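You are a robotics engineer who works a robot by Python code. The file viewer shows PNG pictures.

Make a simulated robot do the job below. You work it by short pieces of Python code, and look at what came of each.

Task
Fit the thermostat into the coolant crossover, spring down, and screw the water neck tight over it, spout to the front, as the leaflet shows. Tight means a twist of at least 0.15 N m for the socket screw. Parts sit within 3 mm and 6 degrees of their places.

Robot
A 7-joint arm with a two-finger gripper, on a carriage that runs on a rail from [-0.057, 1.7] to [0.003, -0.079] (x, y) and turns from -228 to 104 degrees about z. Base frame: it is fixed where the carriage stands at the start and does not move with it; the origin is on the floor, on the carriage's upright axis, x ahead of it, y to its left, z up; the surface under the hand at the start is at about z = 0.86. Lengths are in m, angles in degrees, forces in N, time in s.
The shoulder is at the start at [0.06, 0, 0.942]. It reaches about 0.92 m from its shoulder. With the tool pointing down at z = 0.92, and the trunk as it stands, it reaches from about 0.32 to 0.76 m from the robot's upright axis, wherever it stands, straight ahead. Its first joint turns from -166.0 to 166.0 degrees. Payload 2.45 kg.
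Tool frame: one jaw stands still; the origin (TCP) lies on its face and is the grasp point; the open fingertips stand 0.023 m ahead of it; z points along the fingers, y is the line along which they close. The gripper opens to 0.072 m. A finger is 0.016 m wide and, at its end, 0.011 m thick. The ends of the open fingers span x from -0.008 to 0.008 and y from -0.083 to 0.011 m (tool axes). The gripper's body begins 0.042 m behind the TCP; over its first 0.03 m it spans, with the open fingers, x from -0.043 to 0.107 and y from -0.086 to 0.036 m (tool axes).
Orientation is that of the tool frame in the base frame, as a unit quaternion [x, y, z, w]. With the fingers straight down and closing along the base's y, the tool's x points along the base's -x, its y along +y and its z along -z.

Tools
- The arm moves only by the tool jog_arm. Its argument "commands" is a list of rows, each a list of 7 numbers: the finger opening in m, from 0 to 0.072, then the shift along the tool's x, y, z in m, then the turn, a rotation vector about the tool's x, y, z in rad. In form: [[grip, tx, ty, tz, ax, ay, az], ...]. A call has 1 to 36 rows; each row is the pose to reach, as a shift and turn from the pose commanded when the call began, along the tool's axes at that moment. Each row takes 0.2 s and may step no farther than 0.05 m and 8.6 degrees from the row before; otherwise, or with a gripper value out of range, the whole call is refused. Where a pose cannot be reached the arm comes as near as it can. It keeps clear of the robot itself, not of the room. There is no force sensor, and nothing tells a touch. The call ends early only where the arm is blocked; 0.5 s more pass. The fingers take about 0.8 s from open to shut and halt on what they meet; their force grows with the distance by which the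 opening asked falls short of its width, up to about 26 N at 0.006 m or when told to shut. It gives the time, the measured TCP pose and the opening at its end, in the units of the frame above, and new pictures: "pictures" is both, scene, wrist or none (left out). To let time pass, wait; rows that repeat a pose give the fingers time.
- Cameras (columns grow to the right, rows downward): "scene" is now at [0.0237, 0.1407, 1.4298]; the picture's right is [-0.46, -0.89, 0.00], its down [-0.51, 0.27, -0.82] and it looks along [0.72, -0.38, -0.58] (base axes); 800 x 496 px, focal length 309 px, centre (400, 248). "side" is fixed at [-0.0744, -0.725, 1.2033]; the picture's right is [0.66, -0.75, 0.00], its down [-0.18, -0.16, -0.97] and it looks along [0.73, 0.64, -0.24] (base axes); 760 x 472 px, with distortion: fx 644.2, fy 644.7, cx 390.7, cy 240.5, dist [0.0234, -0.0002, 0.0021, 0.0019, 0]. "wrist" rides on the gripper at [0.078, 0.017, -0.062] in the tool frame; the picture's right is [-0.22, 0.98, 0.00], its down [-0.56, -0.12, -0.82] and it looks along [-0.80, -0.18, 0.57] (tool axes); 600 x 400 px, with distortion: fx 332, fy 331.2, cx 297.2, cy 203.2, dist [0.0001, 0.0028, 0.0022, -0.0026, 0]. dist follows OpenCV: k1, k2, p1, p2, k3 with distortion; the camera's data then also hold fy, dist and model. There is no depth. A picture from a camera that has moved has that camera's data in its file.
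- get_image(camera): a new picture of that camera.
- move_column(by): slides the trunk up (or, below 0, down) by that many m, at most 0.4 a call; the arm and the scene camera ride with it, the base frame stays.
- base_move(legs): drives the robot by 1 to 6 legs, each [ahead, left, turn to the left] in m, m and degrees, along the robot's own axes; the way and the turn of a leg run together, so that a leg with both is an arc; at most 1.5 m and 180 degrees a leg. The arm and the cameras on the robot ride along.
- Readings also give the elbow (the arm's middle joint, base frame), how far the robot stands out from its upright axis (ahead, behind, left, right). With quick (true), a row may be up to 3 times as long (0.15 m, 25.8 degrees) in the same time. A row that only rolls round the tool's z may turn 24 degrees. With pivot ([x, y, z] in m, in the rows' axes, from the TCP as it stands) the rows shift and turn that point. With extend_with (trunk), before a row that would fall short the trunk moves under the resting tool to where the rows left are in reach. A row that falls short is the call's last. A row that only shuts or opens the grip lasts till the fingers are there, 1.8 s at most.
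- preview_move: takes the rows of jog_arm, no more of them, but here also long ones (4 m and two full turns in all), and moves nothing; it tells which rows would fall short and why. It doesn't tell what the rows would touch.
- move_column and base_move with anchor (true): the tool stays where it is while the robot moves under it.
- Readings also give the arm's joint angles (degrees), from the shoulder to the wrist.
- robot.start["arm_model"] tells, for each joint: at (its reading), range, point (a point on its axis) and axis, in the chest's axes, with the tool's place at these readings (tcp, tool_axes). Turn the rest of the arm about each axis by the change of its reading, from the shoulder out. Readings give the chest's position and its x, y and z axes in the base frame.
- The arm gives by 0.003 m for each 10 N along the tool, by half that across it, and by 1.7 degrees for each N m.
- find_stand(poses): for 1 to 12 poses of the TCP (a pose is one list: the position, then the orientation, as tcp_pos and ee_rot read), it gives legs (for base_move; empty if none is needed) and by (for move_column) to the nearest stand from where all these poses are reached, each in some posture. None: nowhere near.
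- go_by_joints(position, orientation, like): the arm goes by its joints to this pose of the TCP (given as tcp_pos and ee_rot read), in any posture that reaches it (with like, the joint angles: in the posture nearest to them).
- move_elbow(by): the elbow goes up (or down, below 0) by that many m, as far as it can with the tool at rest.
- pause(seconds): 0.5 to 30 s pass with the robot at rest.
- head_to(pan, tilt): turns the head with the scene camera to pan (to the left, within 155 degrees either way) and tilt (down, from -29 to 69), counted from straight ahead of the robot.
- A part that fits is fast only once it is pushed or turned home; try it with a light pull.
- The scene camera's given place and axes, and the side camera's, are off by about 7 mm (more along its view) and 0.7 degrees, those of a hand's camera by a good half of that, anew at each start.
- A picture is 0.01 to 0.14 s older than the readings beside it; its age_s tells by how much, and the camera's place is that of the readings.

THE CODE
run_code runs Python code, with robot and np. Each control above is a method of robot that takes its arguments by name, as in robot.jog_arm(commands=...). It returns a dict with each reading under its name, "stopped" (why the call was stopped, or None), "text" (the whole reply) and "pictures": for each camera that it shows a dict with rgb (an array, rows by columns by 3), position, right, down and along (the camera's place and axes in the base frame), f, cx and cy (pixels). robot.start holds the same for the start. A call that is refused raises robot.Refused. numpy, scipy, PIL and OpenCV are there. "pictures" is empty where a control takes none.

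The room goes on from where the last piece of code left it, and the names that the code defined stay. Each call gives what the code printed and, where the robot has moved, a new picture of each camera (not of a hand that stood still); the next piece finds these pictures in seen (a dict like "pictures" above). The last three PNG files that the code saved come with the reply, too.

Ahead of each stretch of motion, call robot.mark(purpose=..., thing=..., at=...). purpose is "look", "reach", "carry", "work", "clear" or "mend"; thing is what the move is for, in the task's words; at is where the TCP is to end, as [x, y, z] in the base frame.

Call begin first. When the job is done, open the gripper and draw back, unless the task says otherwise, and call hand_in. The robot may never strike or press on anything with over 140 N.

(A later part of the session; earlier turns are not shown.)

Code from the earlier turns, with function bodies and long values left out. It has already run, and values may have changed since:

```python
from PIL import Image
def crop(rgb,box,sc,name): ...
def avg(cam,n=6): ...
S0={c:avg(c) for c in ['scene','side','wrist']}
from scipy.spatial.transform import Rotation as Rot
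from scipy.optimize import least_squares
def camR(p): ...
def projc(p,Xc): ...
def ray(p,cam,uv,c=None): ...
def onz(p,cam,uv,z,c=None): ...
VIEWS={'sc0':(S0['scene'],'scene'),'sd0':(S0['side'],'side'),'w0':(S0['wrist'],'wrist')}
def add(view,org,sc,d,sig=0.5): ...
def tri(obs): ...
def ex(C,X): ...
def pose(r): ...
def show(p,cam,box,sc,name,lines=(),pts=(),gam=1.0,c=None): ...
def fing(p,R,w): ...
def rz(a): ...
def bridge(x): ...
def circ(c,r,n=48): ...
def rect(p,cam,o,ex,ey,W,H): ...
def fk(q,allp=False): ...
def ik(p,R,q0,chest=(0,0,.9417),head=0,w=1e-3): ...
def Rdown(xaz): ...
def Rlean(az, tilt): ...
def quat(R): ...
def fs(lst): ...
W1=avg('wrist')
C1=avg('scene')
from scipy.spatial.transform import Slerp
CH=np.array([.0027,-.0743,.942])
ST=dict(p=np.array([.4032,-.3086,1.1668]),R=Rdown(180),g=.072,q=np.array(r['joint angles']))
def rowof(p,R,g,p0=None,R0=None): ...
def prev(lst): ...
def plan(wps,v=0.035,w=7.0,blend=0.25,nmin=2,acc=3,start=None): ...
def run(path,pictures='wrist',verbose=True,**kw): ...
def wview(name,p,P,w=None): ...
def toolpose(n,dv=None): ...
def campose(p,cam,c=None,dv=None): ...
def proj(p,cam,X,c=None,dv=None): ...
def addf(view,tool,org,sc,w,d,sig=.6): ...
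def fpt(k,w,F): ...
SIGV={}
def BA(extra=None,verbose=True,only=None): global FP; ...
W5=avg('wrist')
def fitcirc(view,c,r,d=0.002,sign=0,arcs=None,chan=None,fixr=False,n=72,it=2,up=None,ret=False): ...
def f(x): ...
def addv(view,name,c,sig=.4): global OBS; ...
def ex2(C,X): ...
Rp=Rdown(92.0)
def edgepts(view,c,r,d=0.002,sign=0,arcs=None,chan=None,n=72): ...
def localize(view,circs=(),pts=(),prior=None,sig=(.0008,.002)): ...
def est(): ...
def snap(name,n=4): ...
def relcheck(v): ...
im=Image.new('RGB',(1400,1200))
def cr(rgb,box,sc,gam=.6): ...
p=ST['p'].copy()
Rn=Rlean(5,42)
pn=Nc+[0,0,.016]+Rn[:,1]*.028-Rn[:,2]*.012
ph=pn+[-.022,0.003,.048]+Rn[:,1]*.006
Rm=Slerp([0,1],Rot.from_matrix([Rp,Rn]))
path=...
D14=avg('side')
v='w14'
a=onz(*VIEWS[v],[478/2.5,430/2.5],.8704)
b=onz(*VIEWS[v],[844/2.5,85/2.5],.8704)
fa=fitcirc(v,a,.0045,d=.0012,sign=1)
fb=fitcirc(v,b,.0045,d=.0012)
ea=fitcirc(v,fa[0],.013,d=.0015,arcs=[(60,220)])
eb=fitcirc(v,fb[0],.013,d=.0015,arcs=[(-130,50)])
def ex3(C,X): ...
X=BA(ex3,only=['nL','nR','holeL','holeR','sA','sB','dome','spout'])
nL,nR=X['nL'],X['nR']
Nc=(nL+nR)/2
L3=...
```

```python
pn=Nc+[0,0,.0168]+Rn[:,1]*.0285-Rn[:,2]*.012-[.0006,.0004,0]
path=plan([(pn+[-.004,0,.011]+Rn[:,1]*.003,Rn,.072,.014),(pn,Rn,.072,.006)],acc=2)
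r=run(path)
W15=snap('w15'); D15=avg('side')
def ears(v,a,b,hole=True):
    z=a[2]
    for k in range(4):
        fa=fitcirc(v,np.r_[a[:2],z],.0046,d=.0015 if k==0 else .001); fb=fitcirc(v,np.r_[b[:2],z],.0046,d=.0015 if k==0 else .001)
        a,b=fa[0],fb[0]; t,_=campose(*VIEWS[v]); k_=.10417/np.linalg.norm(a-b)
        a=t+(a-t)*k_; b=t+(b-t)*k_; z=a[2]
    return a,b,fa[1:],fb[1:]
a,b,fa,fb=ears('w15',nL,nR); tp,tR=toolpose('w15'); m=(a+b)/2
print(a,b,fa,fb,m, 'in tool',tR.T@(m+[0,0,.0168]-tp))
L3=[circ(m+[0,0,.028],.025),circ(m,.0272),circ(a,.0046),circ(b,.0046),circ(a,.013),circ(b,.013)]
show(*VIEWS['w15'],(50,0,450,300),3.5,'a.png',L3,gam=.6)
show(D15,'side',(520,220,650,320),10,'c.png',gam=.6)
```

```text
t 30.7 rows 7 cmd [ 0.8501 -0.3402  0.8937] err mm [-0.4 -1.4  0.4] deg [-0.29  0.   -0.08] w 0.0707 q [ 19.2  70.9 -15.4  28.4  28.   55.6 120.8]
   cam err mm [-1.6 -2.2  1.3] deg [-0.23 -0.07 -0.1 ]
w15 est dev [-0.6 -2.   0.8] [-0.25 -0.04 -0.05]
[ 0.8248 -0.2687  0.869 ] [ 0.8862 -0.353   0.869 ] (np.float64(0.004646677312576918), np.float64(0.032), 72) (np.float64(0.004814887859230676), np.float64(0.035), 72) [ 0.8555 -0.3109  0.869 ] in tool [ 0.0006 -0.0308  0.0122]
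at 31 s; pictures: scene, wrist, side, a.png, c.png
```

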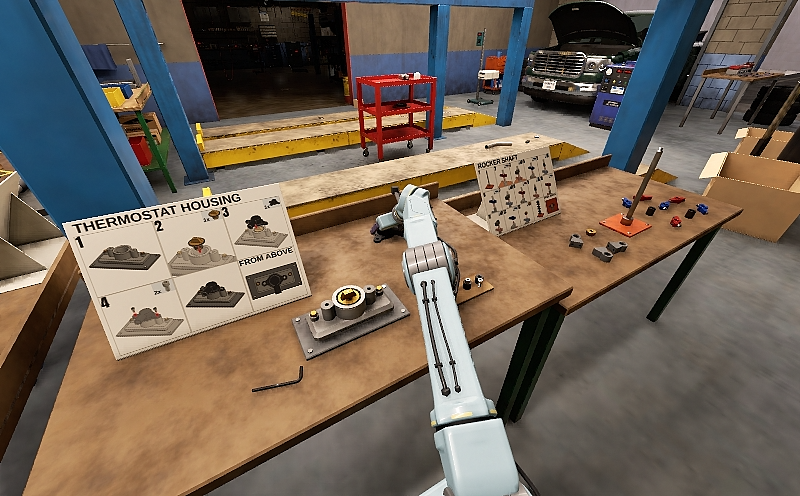

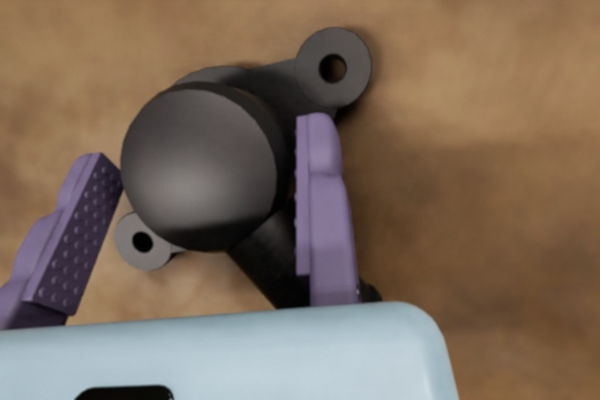

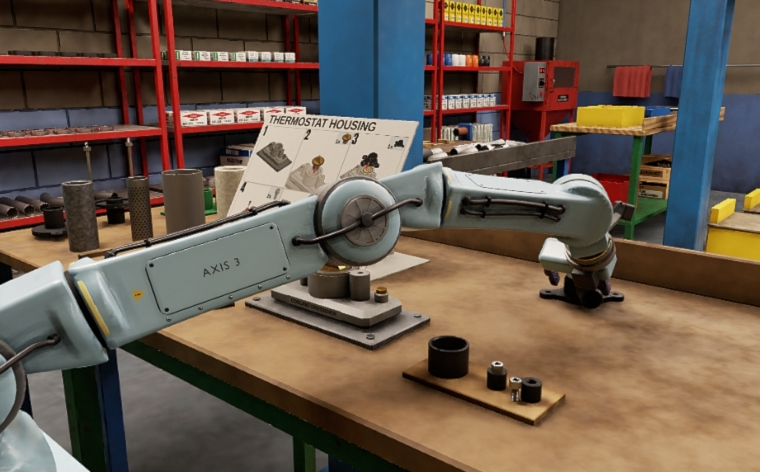

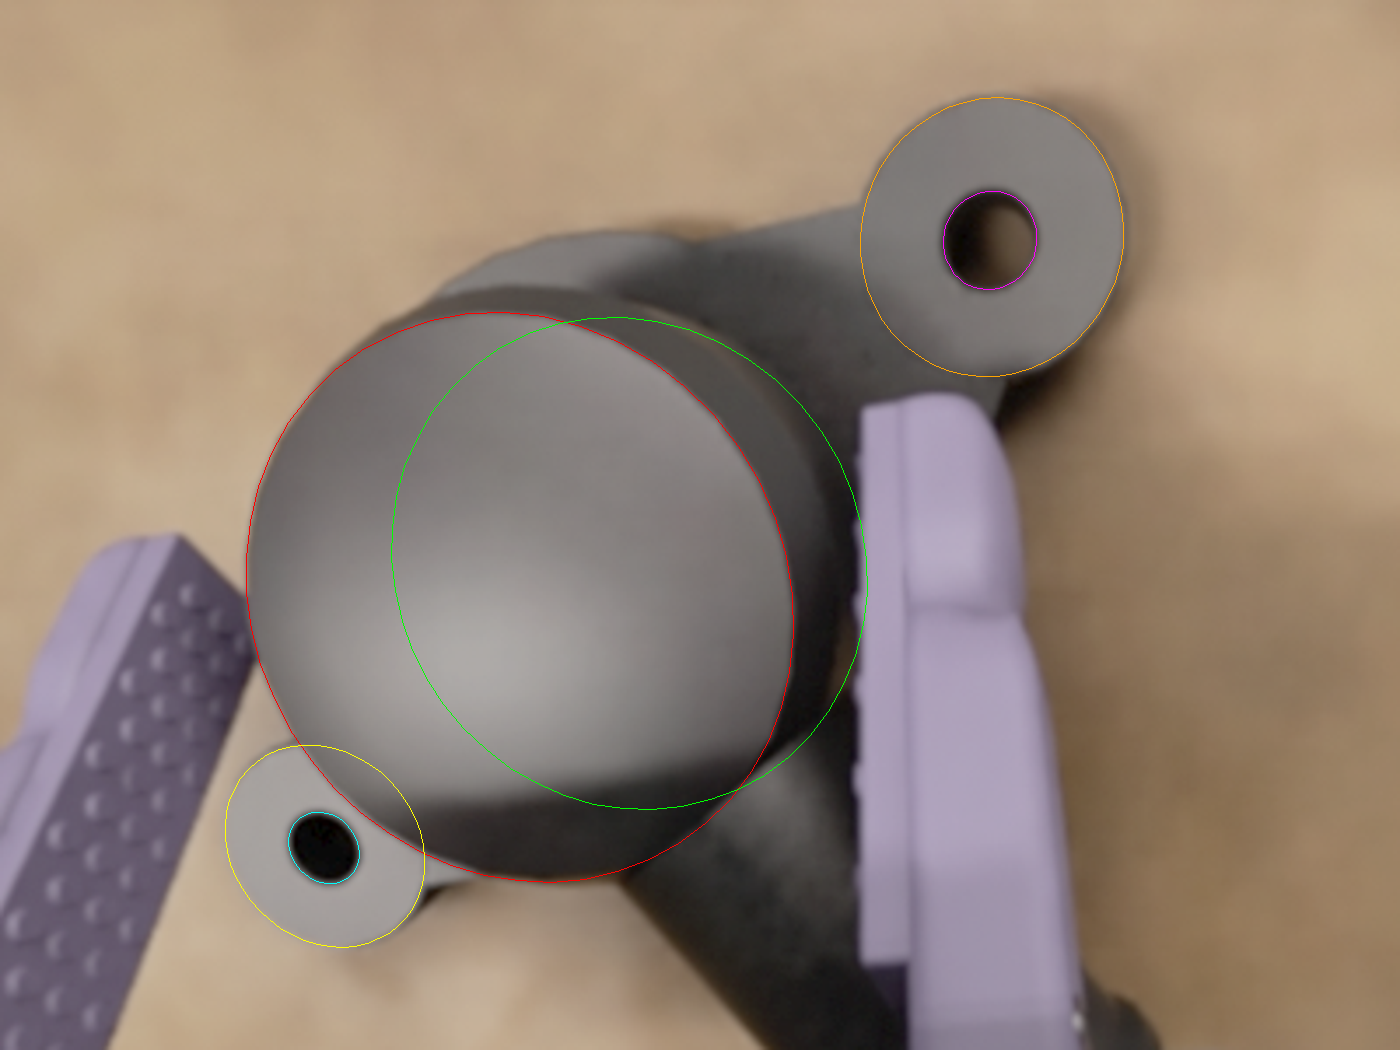

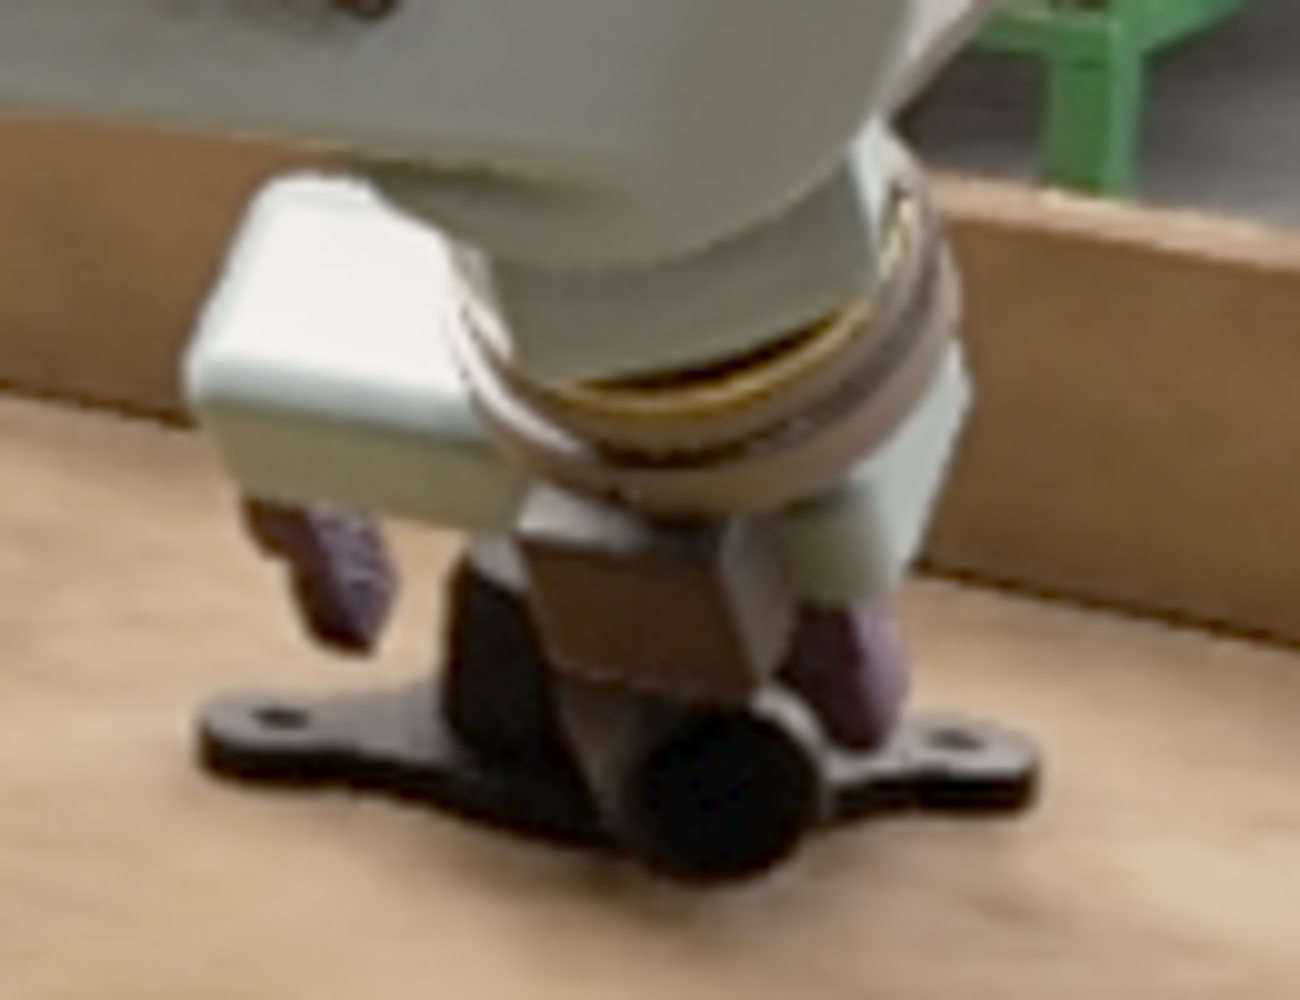

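```python
p=ST['p']-Rn[:,1]*.0022
r=run([(p,Rn,.066),(p,Rn,0.0)])
W16=snap('w16'); a16,b16,fa,fb=ears('w16',a,b); print(a16,b16,fa,fb)
robot.mark(purpose="carry",thing="water neck",at=[0.525,-0.09,0.967])
r=run(plan([(p+[-.008,.002,.025],Rn,0,.008)],acc=2))
W17=snap('w17'); D17=avg('side')
t16,R16=toolpose('w16'); t17,R17=toolpose('w17')
EA,EB=R16.T@(a16-t16),R16.T@(b16-t16)
a17,b17,fa,fb=ears('w17',t17+R17@EA,t17+R17@EB); print(EA,EB,R17.T@(a17-t17),R17.T@(b17-t17),fa,fb)
m=(a17+b17)/2
L3=[circ(m+[0,0,.028],.025),circ(m,.0272),circ(a17,.0046),circ(b17,.0046),circ(a17,.013),circ(b17,.013)]
show(*VIEWS['w17'],(50,0,450,300),3.5,'a.png',L3,gam=.6)
show(D17,'side',(510,200,640,320),10,'c.png',L3,gam=.6)
```

```text
t 31.8 rows 2 cmd [ 0.85   -0.338   0.8937] err mm [ 0.5 -0.5  0.6] deg [-0.29  0.   -0.08] w 0.0556 q [ 18.9  70.2 -15.1  30.1  28.4  54.5 120.6]
   cam err mm [-2.  -0.1  0.5] deg [-0.3  -0.   -0.04]
w16 est dev [-0.5 -1.   0.4] [-0.27 -0.02 -0.05]
[ 0.8248 -0.2683  0.8685] [ 0.886  -0.3525  0.8685] (np.float64(0.004637045253449896), np.float64(0.026), 61) (np.float64(0.004807767827364397), np.float64(0.033), 72)
t 33.1 rows 5 cmd [ 0.842  -0.336   0.9187] err mm [-0.7 -0.9 -1. ] deg [-0.29  0.   -0.08] w 0.0556 q [ 18.5  66.3 -15.   34.3  28.4  54.5 119.7]
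   cam err mm [-1.2  0.1  0.9] deg [-0.3  -0.05 -0.02]
w17 est dev [-0.6 -0.9  0.1] [-0.29 -0.05 -0.02]
[-0.0306 -0.0727  0.0064] [0.0091 0.0165 0.0427] [-0.0308 -0.0729  0.0068] [0.0087 0.0165 0.043 ] (np.float64(0.004821491027501619), np.float64(0.084), 56) (np.float64(0.0049950749242868245), np.float64(0.037), 72)
at 33 s; pictures: scene, wrist, side, a.png, c.png
```

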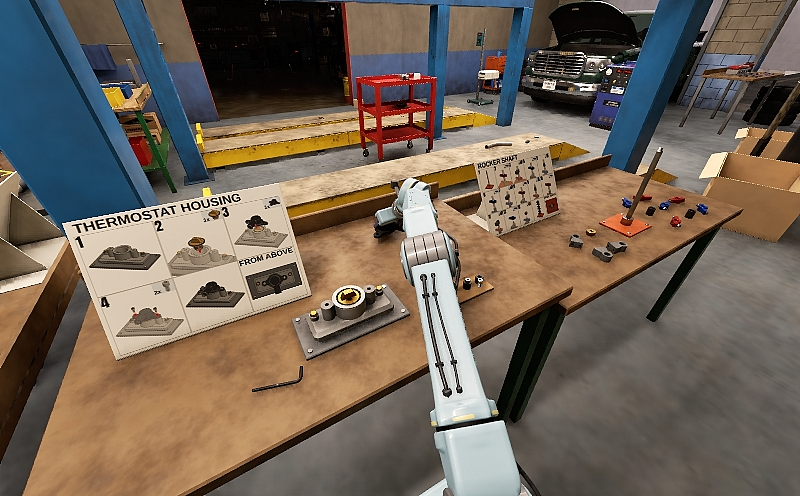

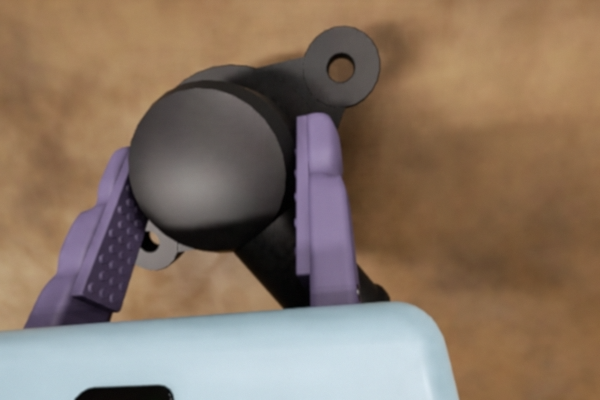

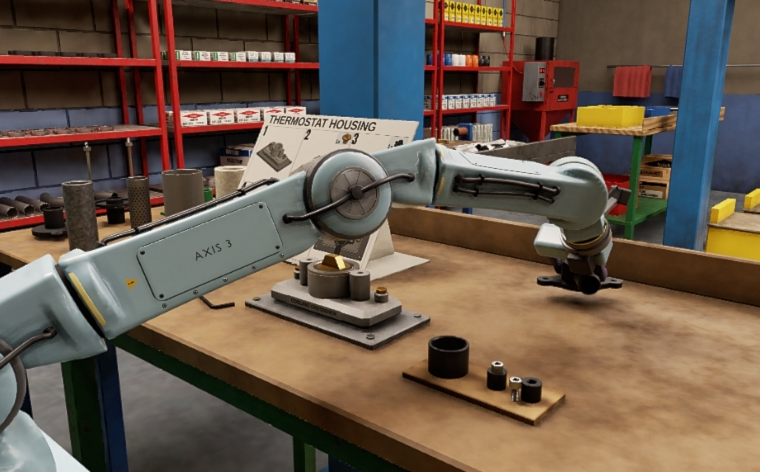

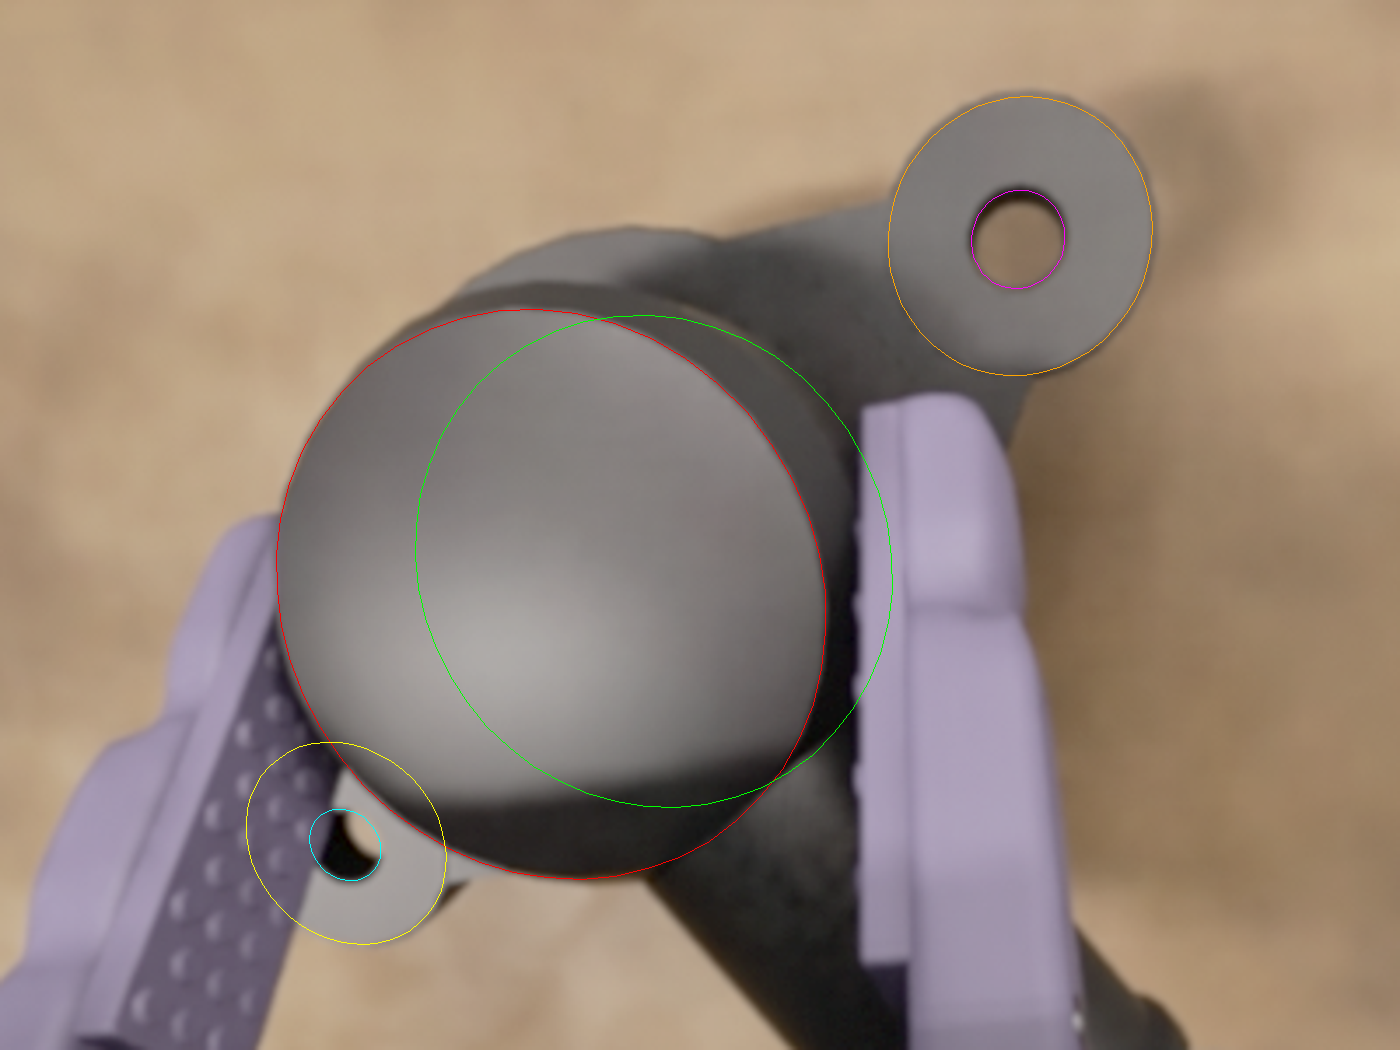

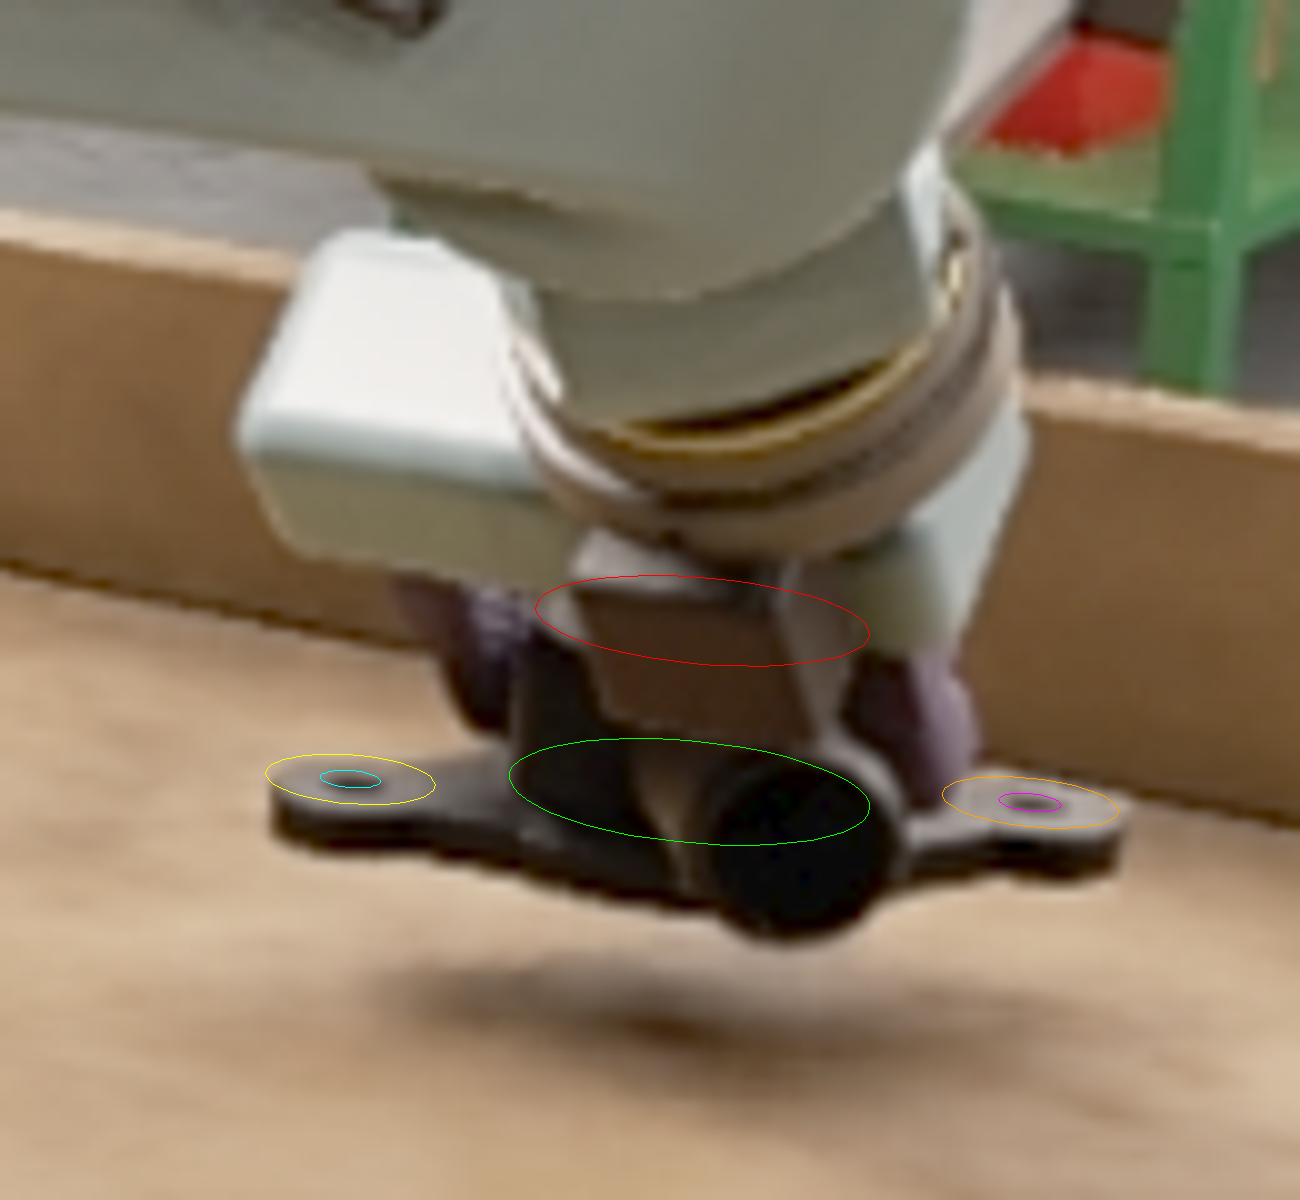

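```python
UP=R16.T@np.array([0,0,1.])
def frame(a,b,up):
    y=(a-b)/np.linalg.norm(a-b); x=np.cross(y,up); x/=np.linalg.norm(x); return np.c_[x,y,np.cross(x,y)]
def neckpose(hL,hR,h):
    R=frame(hL,hR,np.array([0,0,1.]))@frame(EA,EB,UP).T
    return (hL+hR)/2+[0,0,h]-R@((EA+EB)/2),R
hL,hR=X['holeL'].copy(),X['holeR'].copy(); hR[2]=hL[2]
pq,Rq=neckpose(hL,hR,.008); print(pq,Rq, 'spout dir',Rq@R16.T@np.array([-.81,-.59,0]))
Rm=Slerp([0,1],Rot.from_matrix([Rn,Rq]))
p=ST['p']
path=plan([(p+[-.06,.02,.07],Rm(.05).as_matrix(),0,.025),(pq+[.02,-.02,.055],Rm(.97).as_matrix(),0,.03),(pq+[0,0,.026],Rq,0,.012)],blend=.4)
q=ST['q']
for a_ in path:
    q,e=ik(a_[0],a_[1],q,CH); print(np.round(a_[0],3),np.round(q),round(e,3))
print(robot.preview_move(commands=[rowof(*a_) for a_ in path]+[rowof(pq,Rq,0)])['text'])
```

```text
[ 0.5221 -0.0906  0.9676] [[ 0.651  -0.4862  0.5829]
 [-0.3586 -0.8739 -0.3283]
 [ 0.669   0.0047 -0.7432]] spout dir [-1.0015 -0.0356 -0.    ]
[ 0.837 -0.334  0.925] [ 18.  64. -15.  38.  29.  53. 119.] 0.0
[ 0.826 -0.331  0.937] [ 18.  61. -14.  43.  30.  51. 118.] 0.0
[ 0.81  -0.325  0.954] [ 17.  56. -14.  51.  31.  49. 117.] 0.0
[ 0.793 -0.317  0.97 ] [ 16.  51. -13.  57.  32.  46. 117.] 0.0
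[ 0.775 -0.306  0.982] [ 15.  47. -14.  64.  33.  43. 118.] 0.0
[ 0.755 -0.292  0.99 ] [ 13.  42. -14.  72.  35.  38. 120.] 0.0
[ 0.733 -0.274  0.995] [ 10.  38. -15.  80.  36.  33. 122.] 0.0
[ 0.711 -0.255  0.999] [  7.  34. -17.  87.  38.  28. 126.] 0.0
[ 0.689 -0.236  1.002] [  2.  30. -20.  93.  38.  24. 130.] 0.0
[ 0.667 -0.217  1.005] [ -4.  27. -24.  99.  38.  21. 136.] 0.0
[ 0.644 -0.198  1.008] [-11.  25. -30. 104.  37.  18. 142.] 0.0
[ 0.622 -0.179  1.011] [-21.  23. -38. 109.  34.  16. 149.] 0.0
[ 0.6   -0.16   1.014] [-33.  22. -49. 113.  32.  15. 157.] 0.0
[ 0.579 -0.142  1.017] [-45.  22. -60. 116.  30.  15. 163.] 0.0
[ 0.56  -0.126  1.017] [-55.  23. -69. 119.  29.  15. 168.] 0.0
[ 0.546 -0.113  1.015] [-62.  24. -75. 122.  29.  15. 171.] 0.0
[ 0.536 -0.104  1.009] [-66.  26. -77. 123.  31.  15. 172.] 0.0
[ 0.528 -0.097  1.002] [-68.  26. -78. 125.  33.  14. 172.] 0.0
[ 0.524 -0.093  0.996] [-69.  27. -78. 126.  34.  13. 172.] 0.0
[ 0.522 -0.091  0.994] [-69.  27. -78. 127.  35.  12. 172.] 0.0
every row is in reach
at 33 s; pictures: scene, wrist, side
```

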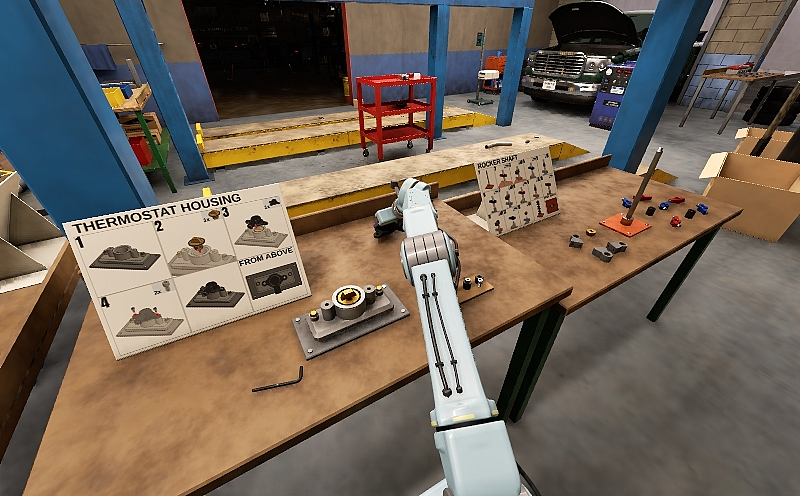

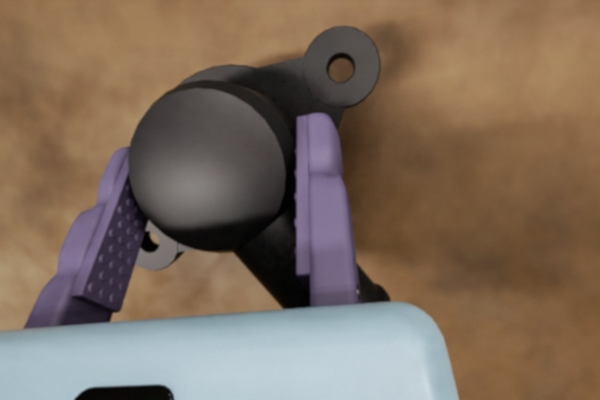

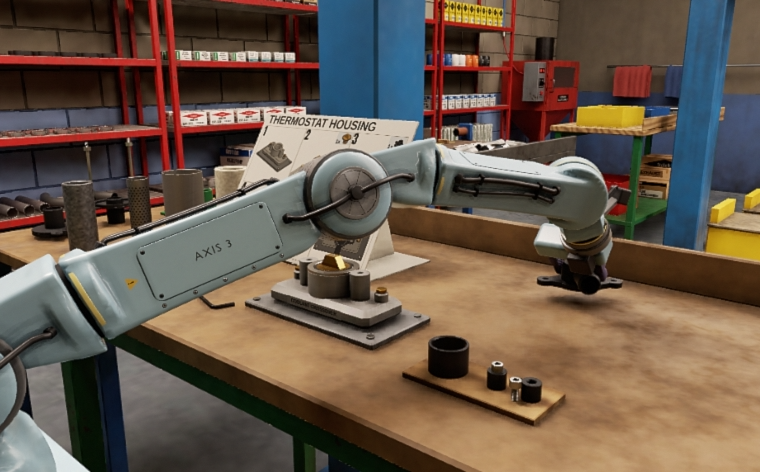

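```python
def ik3(p,R,q0,j3,chest=CH):
    pc=np.array(p)-chest
    def f(q):
        a,b=fk(q); return np.r_[(a-pc)*100,Rot.from_matrix(b@R.T).as_rotvec()*30,(q[2]-j3)*.1]
    so=least_squares(f,q0); return so.x,np.linalg.norm(so.fun[:6])
for dz in [.05,.026,0]:
    q=np.array([-69,27,-78,127,35,12,172.])
    for j3 in [-100,-85,-70,-55,-40,-25,-10,5]:
        q,e=ik3(pq+[0,0,dz],Rq,q,j3); print(dz,np.round(q),round(e,3),np.round(fk(q,True)[2][3]+CH,2))
```

```text
0.05 [ -72.   48. -100.  125.   63.   43.  132.] 0.0 [0.19 0.2  1.22]
0.05 [-73.  28. -85. 125.  32.  18. 171.] 0.0 [0.16 0.1  1.3 ]
0.05 [-67.  17. -70. 125. -26.  16. 227.] 0.0 [0.15 0.03 1.33]
0.05 [-56.  12. -55. 125. -50.  20. 248.] 0.0 [ 0.15 -0.01  1.34]
0.05 [-43.   9. -40. 125. -60.  24. 255.] 0.0 [ 0.15 -0.03  1.34]
0.05 [-30.   8. -25. 125. -65.  27. 258.] 0.0 [ 0.15 -0.04  1.34]
0.05 [-16.   7. -10. 125. -69.  29. 261.] 0.0 [ 0.15 -0.06  1.34]
0.05 [ -2.   7.   5. 125. -72.  31. 262.] 0.0 [ 0.15 -0.07  1.34]
0.026 [ -69.   54. -100.  127.   70.   48.  125.] 0.0 [0.21 0.22 1.18]
0.026 [-71.  34. -85. 127.  56.  19. 149.] 0.0 [0.17 0.13 1.28]
0.026 [-65.  21. -70. 127. -10.  10. 216.] 0.0 [0.16 0.05 1.32]
0.026 [-55.  15. -55. 127. -53.  15. 255.] 0.0 [0.16 0.01 1.33]
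0.026 [-42.  12. -40. 127. -66.  20. 265.] 0.0 [ 0.16 -0.02  1.33]
0.026 [-29.  10. -25. 127. -73.  23. 269.] 0.0 [ 0.16 -0.04  1.34]
0.026 [-16.  10. -10. 127. -77.  26. 271.] 0.0 [ 0.17 -0.05  1.34]
0.026 [ -2.   9.   5. 127. -81.  29. 272.] 0.0 [ 0.17 -0.07  1.34]
0 [ -67.   61. -100.  129.   77.   53.  119.] 0.0 [0.23 0.24 1.15]
0 [-69.  40. -85. 129.  75.  24. 130.] 0.0 [0.19 0.16 1.25]
0 [-63.  26. -70. 129.  38.   6. 173.] 0.0 [0.18 0.08 1.3 ]
0 [-53.  19. -55. 129. -62.   9. 269.] 0.0 [0.18 0.03 1.32]
0 [-42.  15. -40. 129. -78.  16. 281.] 0.0 [ 0.18 -0.    1.33]
0 [-29.  13. -25. 129. -84.  21. 283.] 0.0 [ 0.18 -0.03  1.33]
0 [-16.  12. -10. 129. -88.  25. 284.] 0.0 [ 0.18 -0.05  1.33]
0 [ -3.  12.   5. 129. -91.  29. 284.] 0.0 [ 0.19 -0.07  1.33]
at 33 s; pictures: none, as the robot has not moved
```

```python
path=plan([(p+[-.06,.02,.07],Rm(.05).as_matrix(),0,.025),(pq+[.02,-.02,.055],Rm(.97).as_matrix(),0,.026),(pq+[0,0,.028],Rq,0,.01)],blend=.4)
r=run(path); print(r['text'])
W18=snap('w18'); D18=avg('side'); C18=avg('scene')
tp,tR=toolpose('w18'); a,b=tp+tR@EA,tp+tR@EB; print(a,b,hL,hR)
L3=[circ(a,.0046),circ(b,.0046),circ(a,.013),circ(b,.013),circ(hL,.014),circ(hR,.014),circ(hL,.004),circ(hR,.004),circ((hL+hR)/2,.0378)]
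show(*VIEWS['w18'],(50,0,450,300),3.5,'a.png',L3,gam=.6)
show(D18,'side',(260,200,400,310),10,'c.png',L3,gam=.6)
```

```text
t 38.0 rows 22 cmd [ 0.5221 -0.0906  0.9956] err mm [-1.5 -1.  -0.4] deg [ 0.03 -0.08  0.22] w 0.0556 q [-70.3  29.6 -81.9 127.   47.2  15.1 158.5]
   cam err mm [-2.2 -1.2 -1.1] deg [-0.11 -0.03  0.2 ]
time_s: 38.0
tcp_pos: [0.5206, -0.0916, 0.9952]
ee_rot: [0.904, -0.232, 0.347, 0.091]
width: 0.0556
joint angles: [-70.3, 29.6, -81.9, 127.0, 47.2, 15.1, 158.5]
elbow: [0.169, 0.105, 1.2915]
joints allow a turn about the tool's z of: [50.0, -360.0]
trunk travel left (down, up): [-0.425, 0.165]
robot x, y, heading: [0.0014, -0.0743, -0.4]
stands out: [0.569, 0.228, 1.989, 0.218]
chest position: [0.0035, -0.0749, 0.9422]
chest axes: [[1.0, -0.0001, -0.0002], [0.0001, 1.0, -0.0001], [0.0002, 0.0001, 1.0]]
head pan, tilt: [-27.7, 35.2]
w18 est dev [-1.9 -1.4 -0.8] [-0.03 -0.05  0.23]
[ 0.5391 -0.0195  0.9692] [ 0.5431 -0.1236  0.9693] [ 0.5413 -0.0182  0.9341] [ 0.5449 -0.1223  0.9341]
at 38 s; pictures: scene, wrist, side, a.png, c.png
```

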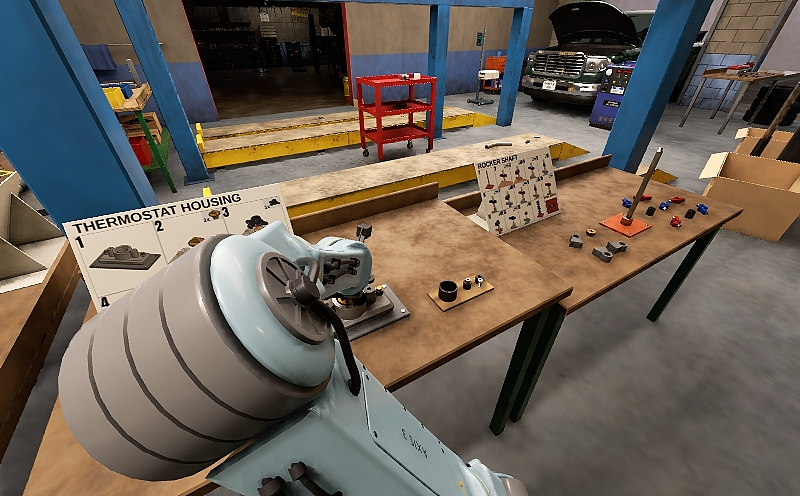

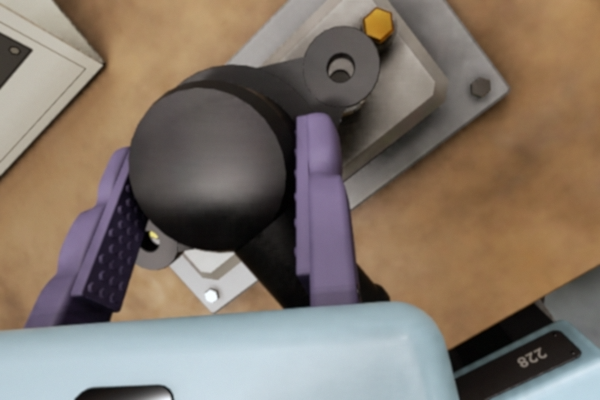

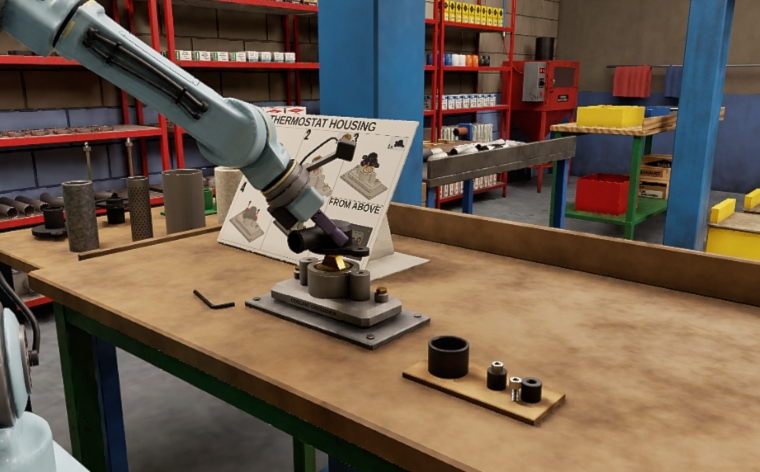

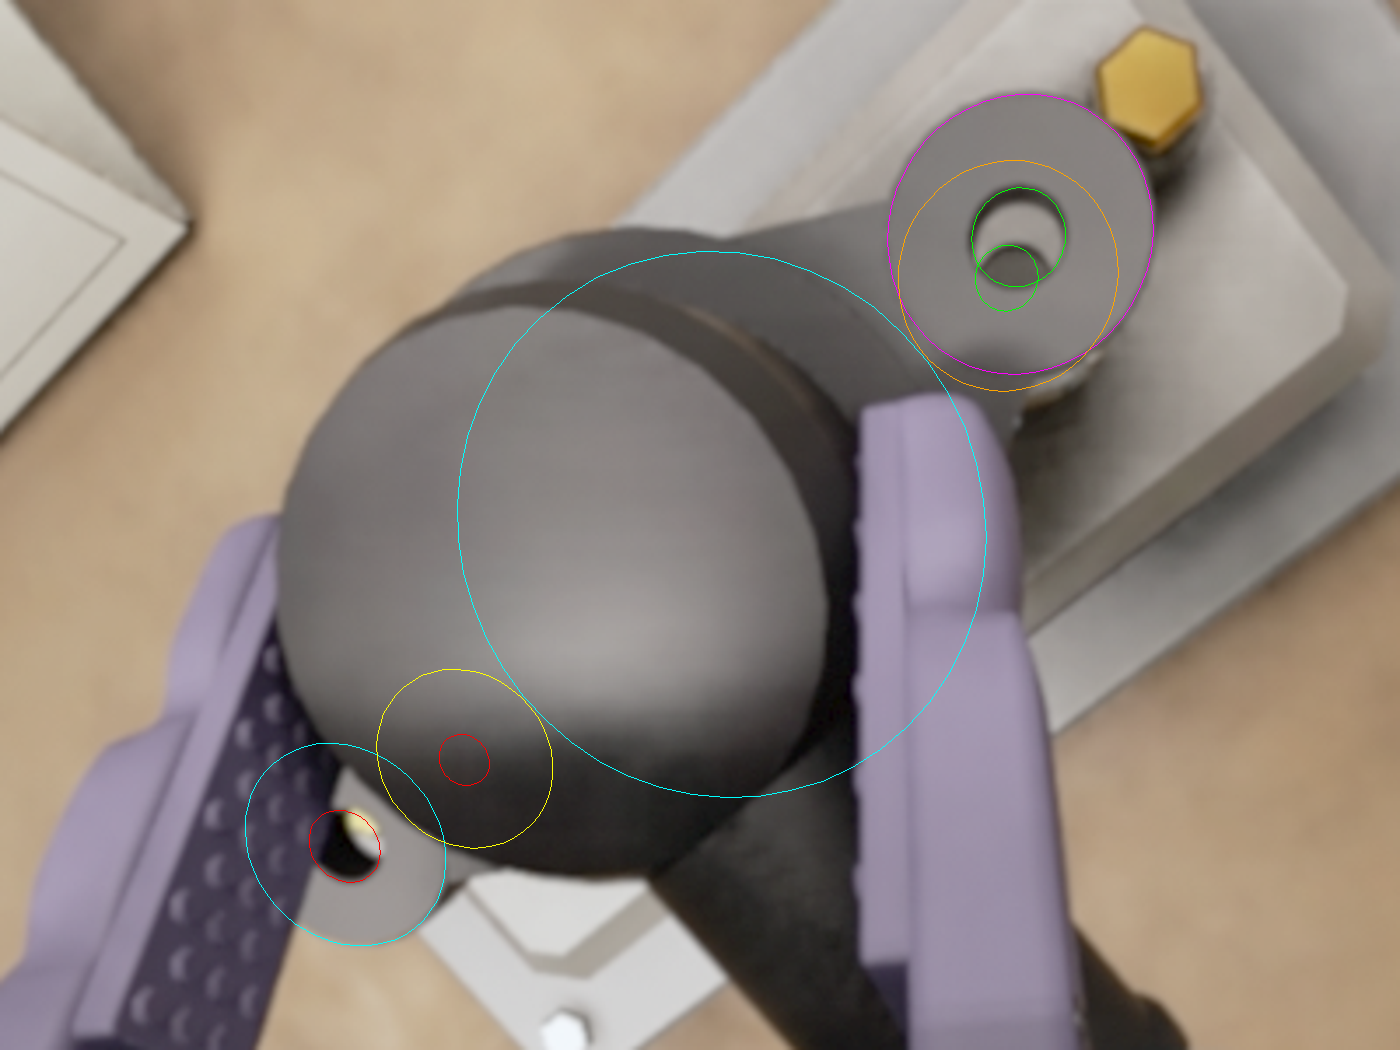

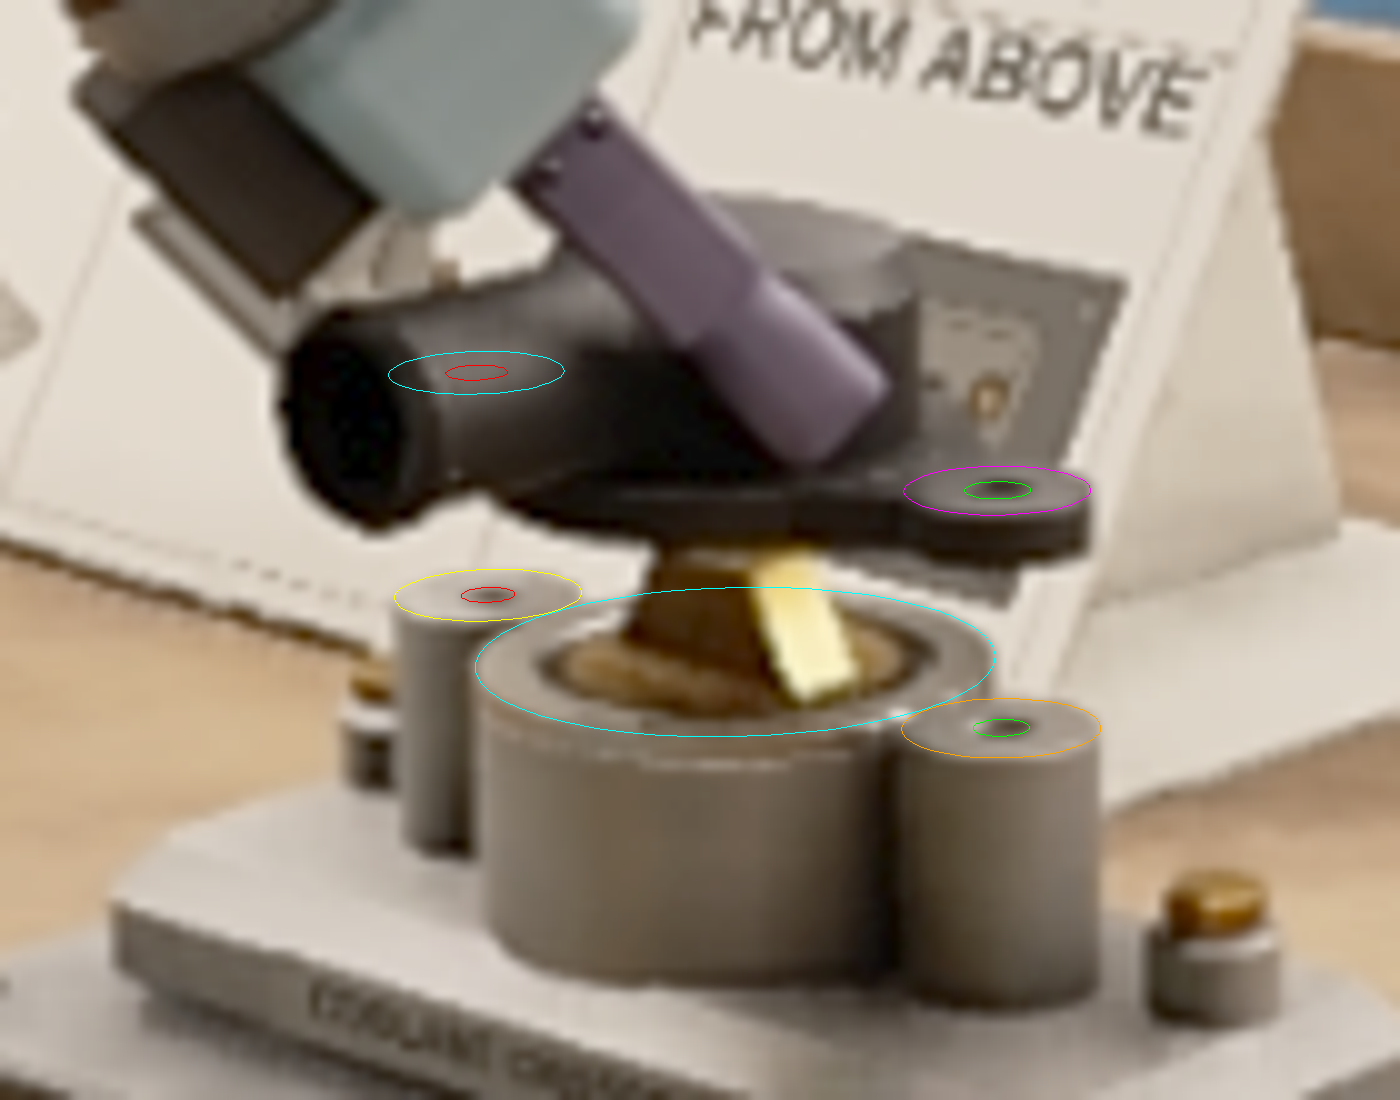

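```python
r=run(plan([(pq+[.0009,.0004,.0035],Rq,0,.007)],acc=2))
W19=snap('w19'); D19=avg('side')
tp,tR=toolpose('w19'); a,b=tp+tR@EA,tp+tR@EB; print(a,b,hL,hR)
L3=[circ(a,.0046),circ(b,.0046),circ(a,.013),circ(b,.013),circ(hL,.014),circ(hR,.014),circ(hL,.004),circ(hR,.004)]
show(*VIEWS['w19'],(280,0,530,130),6,'a.png',L3,pts=[X['plugR'],X['bFR'],X['cFR']],gam=.6)
show(*VIEWS['w19'],(110,200,260,340),8,'b.png',L3,pts=[X['bFL'],X['cFL']],gam=.6)
show(D19,'side',(260,210,400,310),10,'c.png',L3,gam=.6)
```

```text
t 39.3 rows 5 cmd [ 0.523  -0.0902  0.9711] err mm [-0.8 -1.4  2.1] deg [-0.07 -0.06  0.18] w 0.0556 q [-65.9  29.8 -75.7 128.7  60.3  10.6 148.8]
   cam err mm [-1.9 -0.8  1.1] deg [-0.14 -0.11  0.11]
w19 est dev [-1.2 -1.5  1. ] [-0.09 -0.08  0.16]
[ 0.5408 -0.0193  0.9464] [ 0.5447 -0.1234  0.9466] [ 0.5413 -0.0182  0.9341] [ 0.5449 -0.1223  0.9341]
at 39 s; pictures: scene, wrist, side, a.png, b.png, c.png
```

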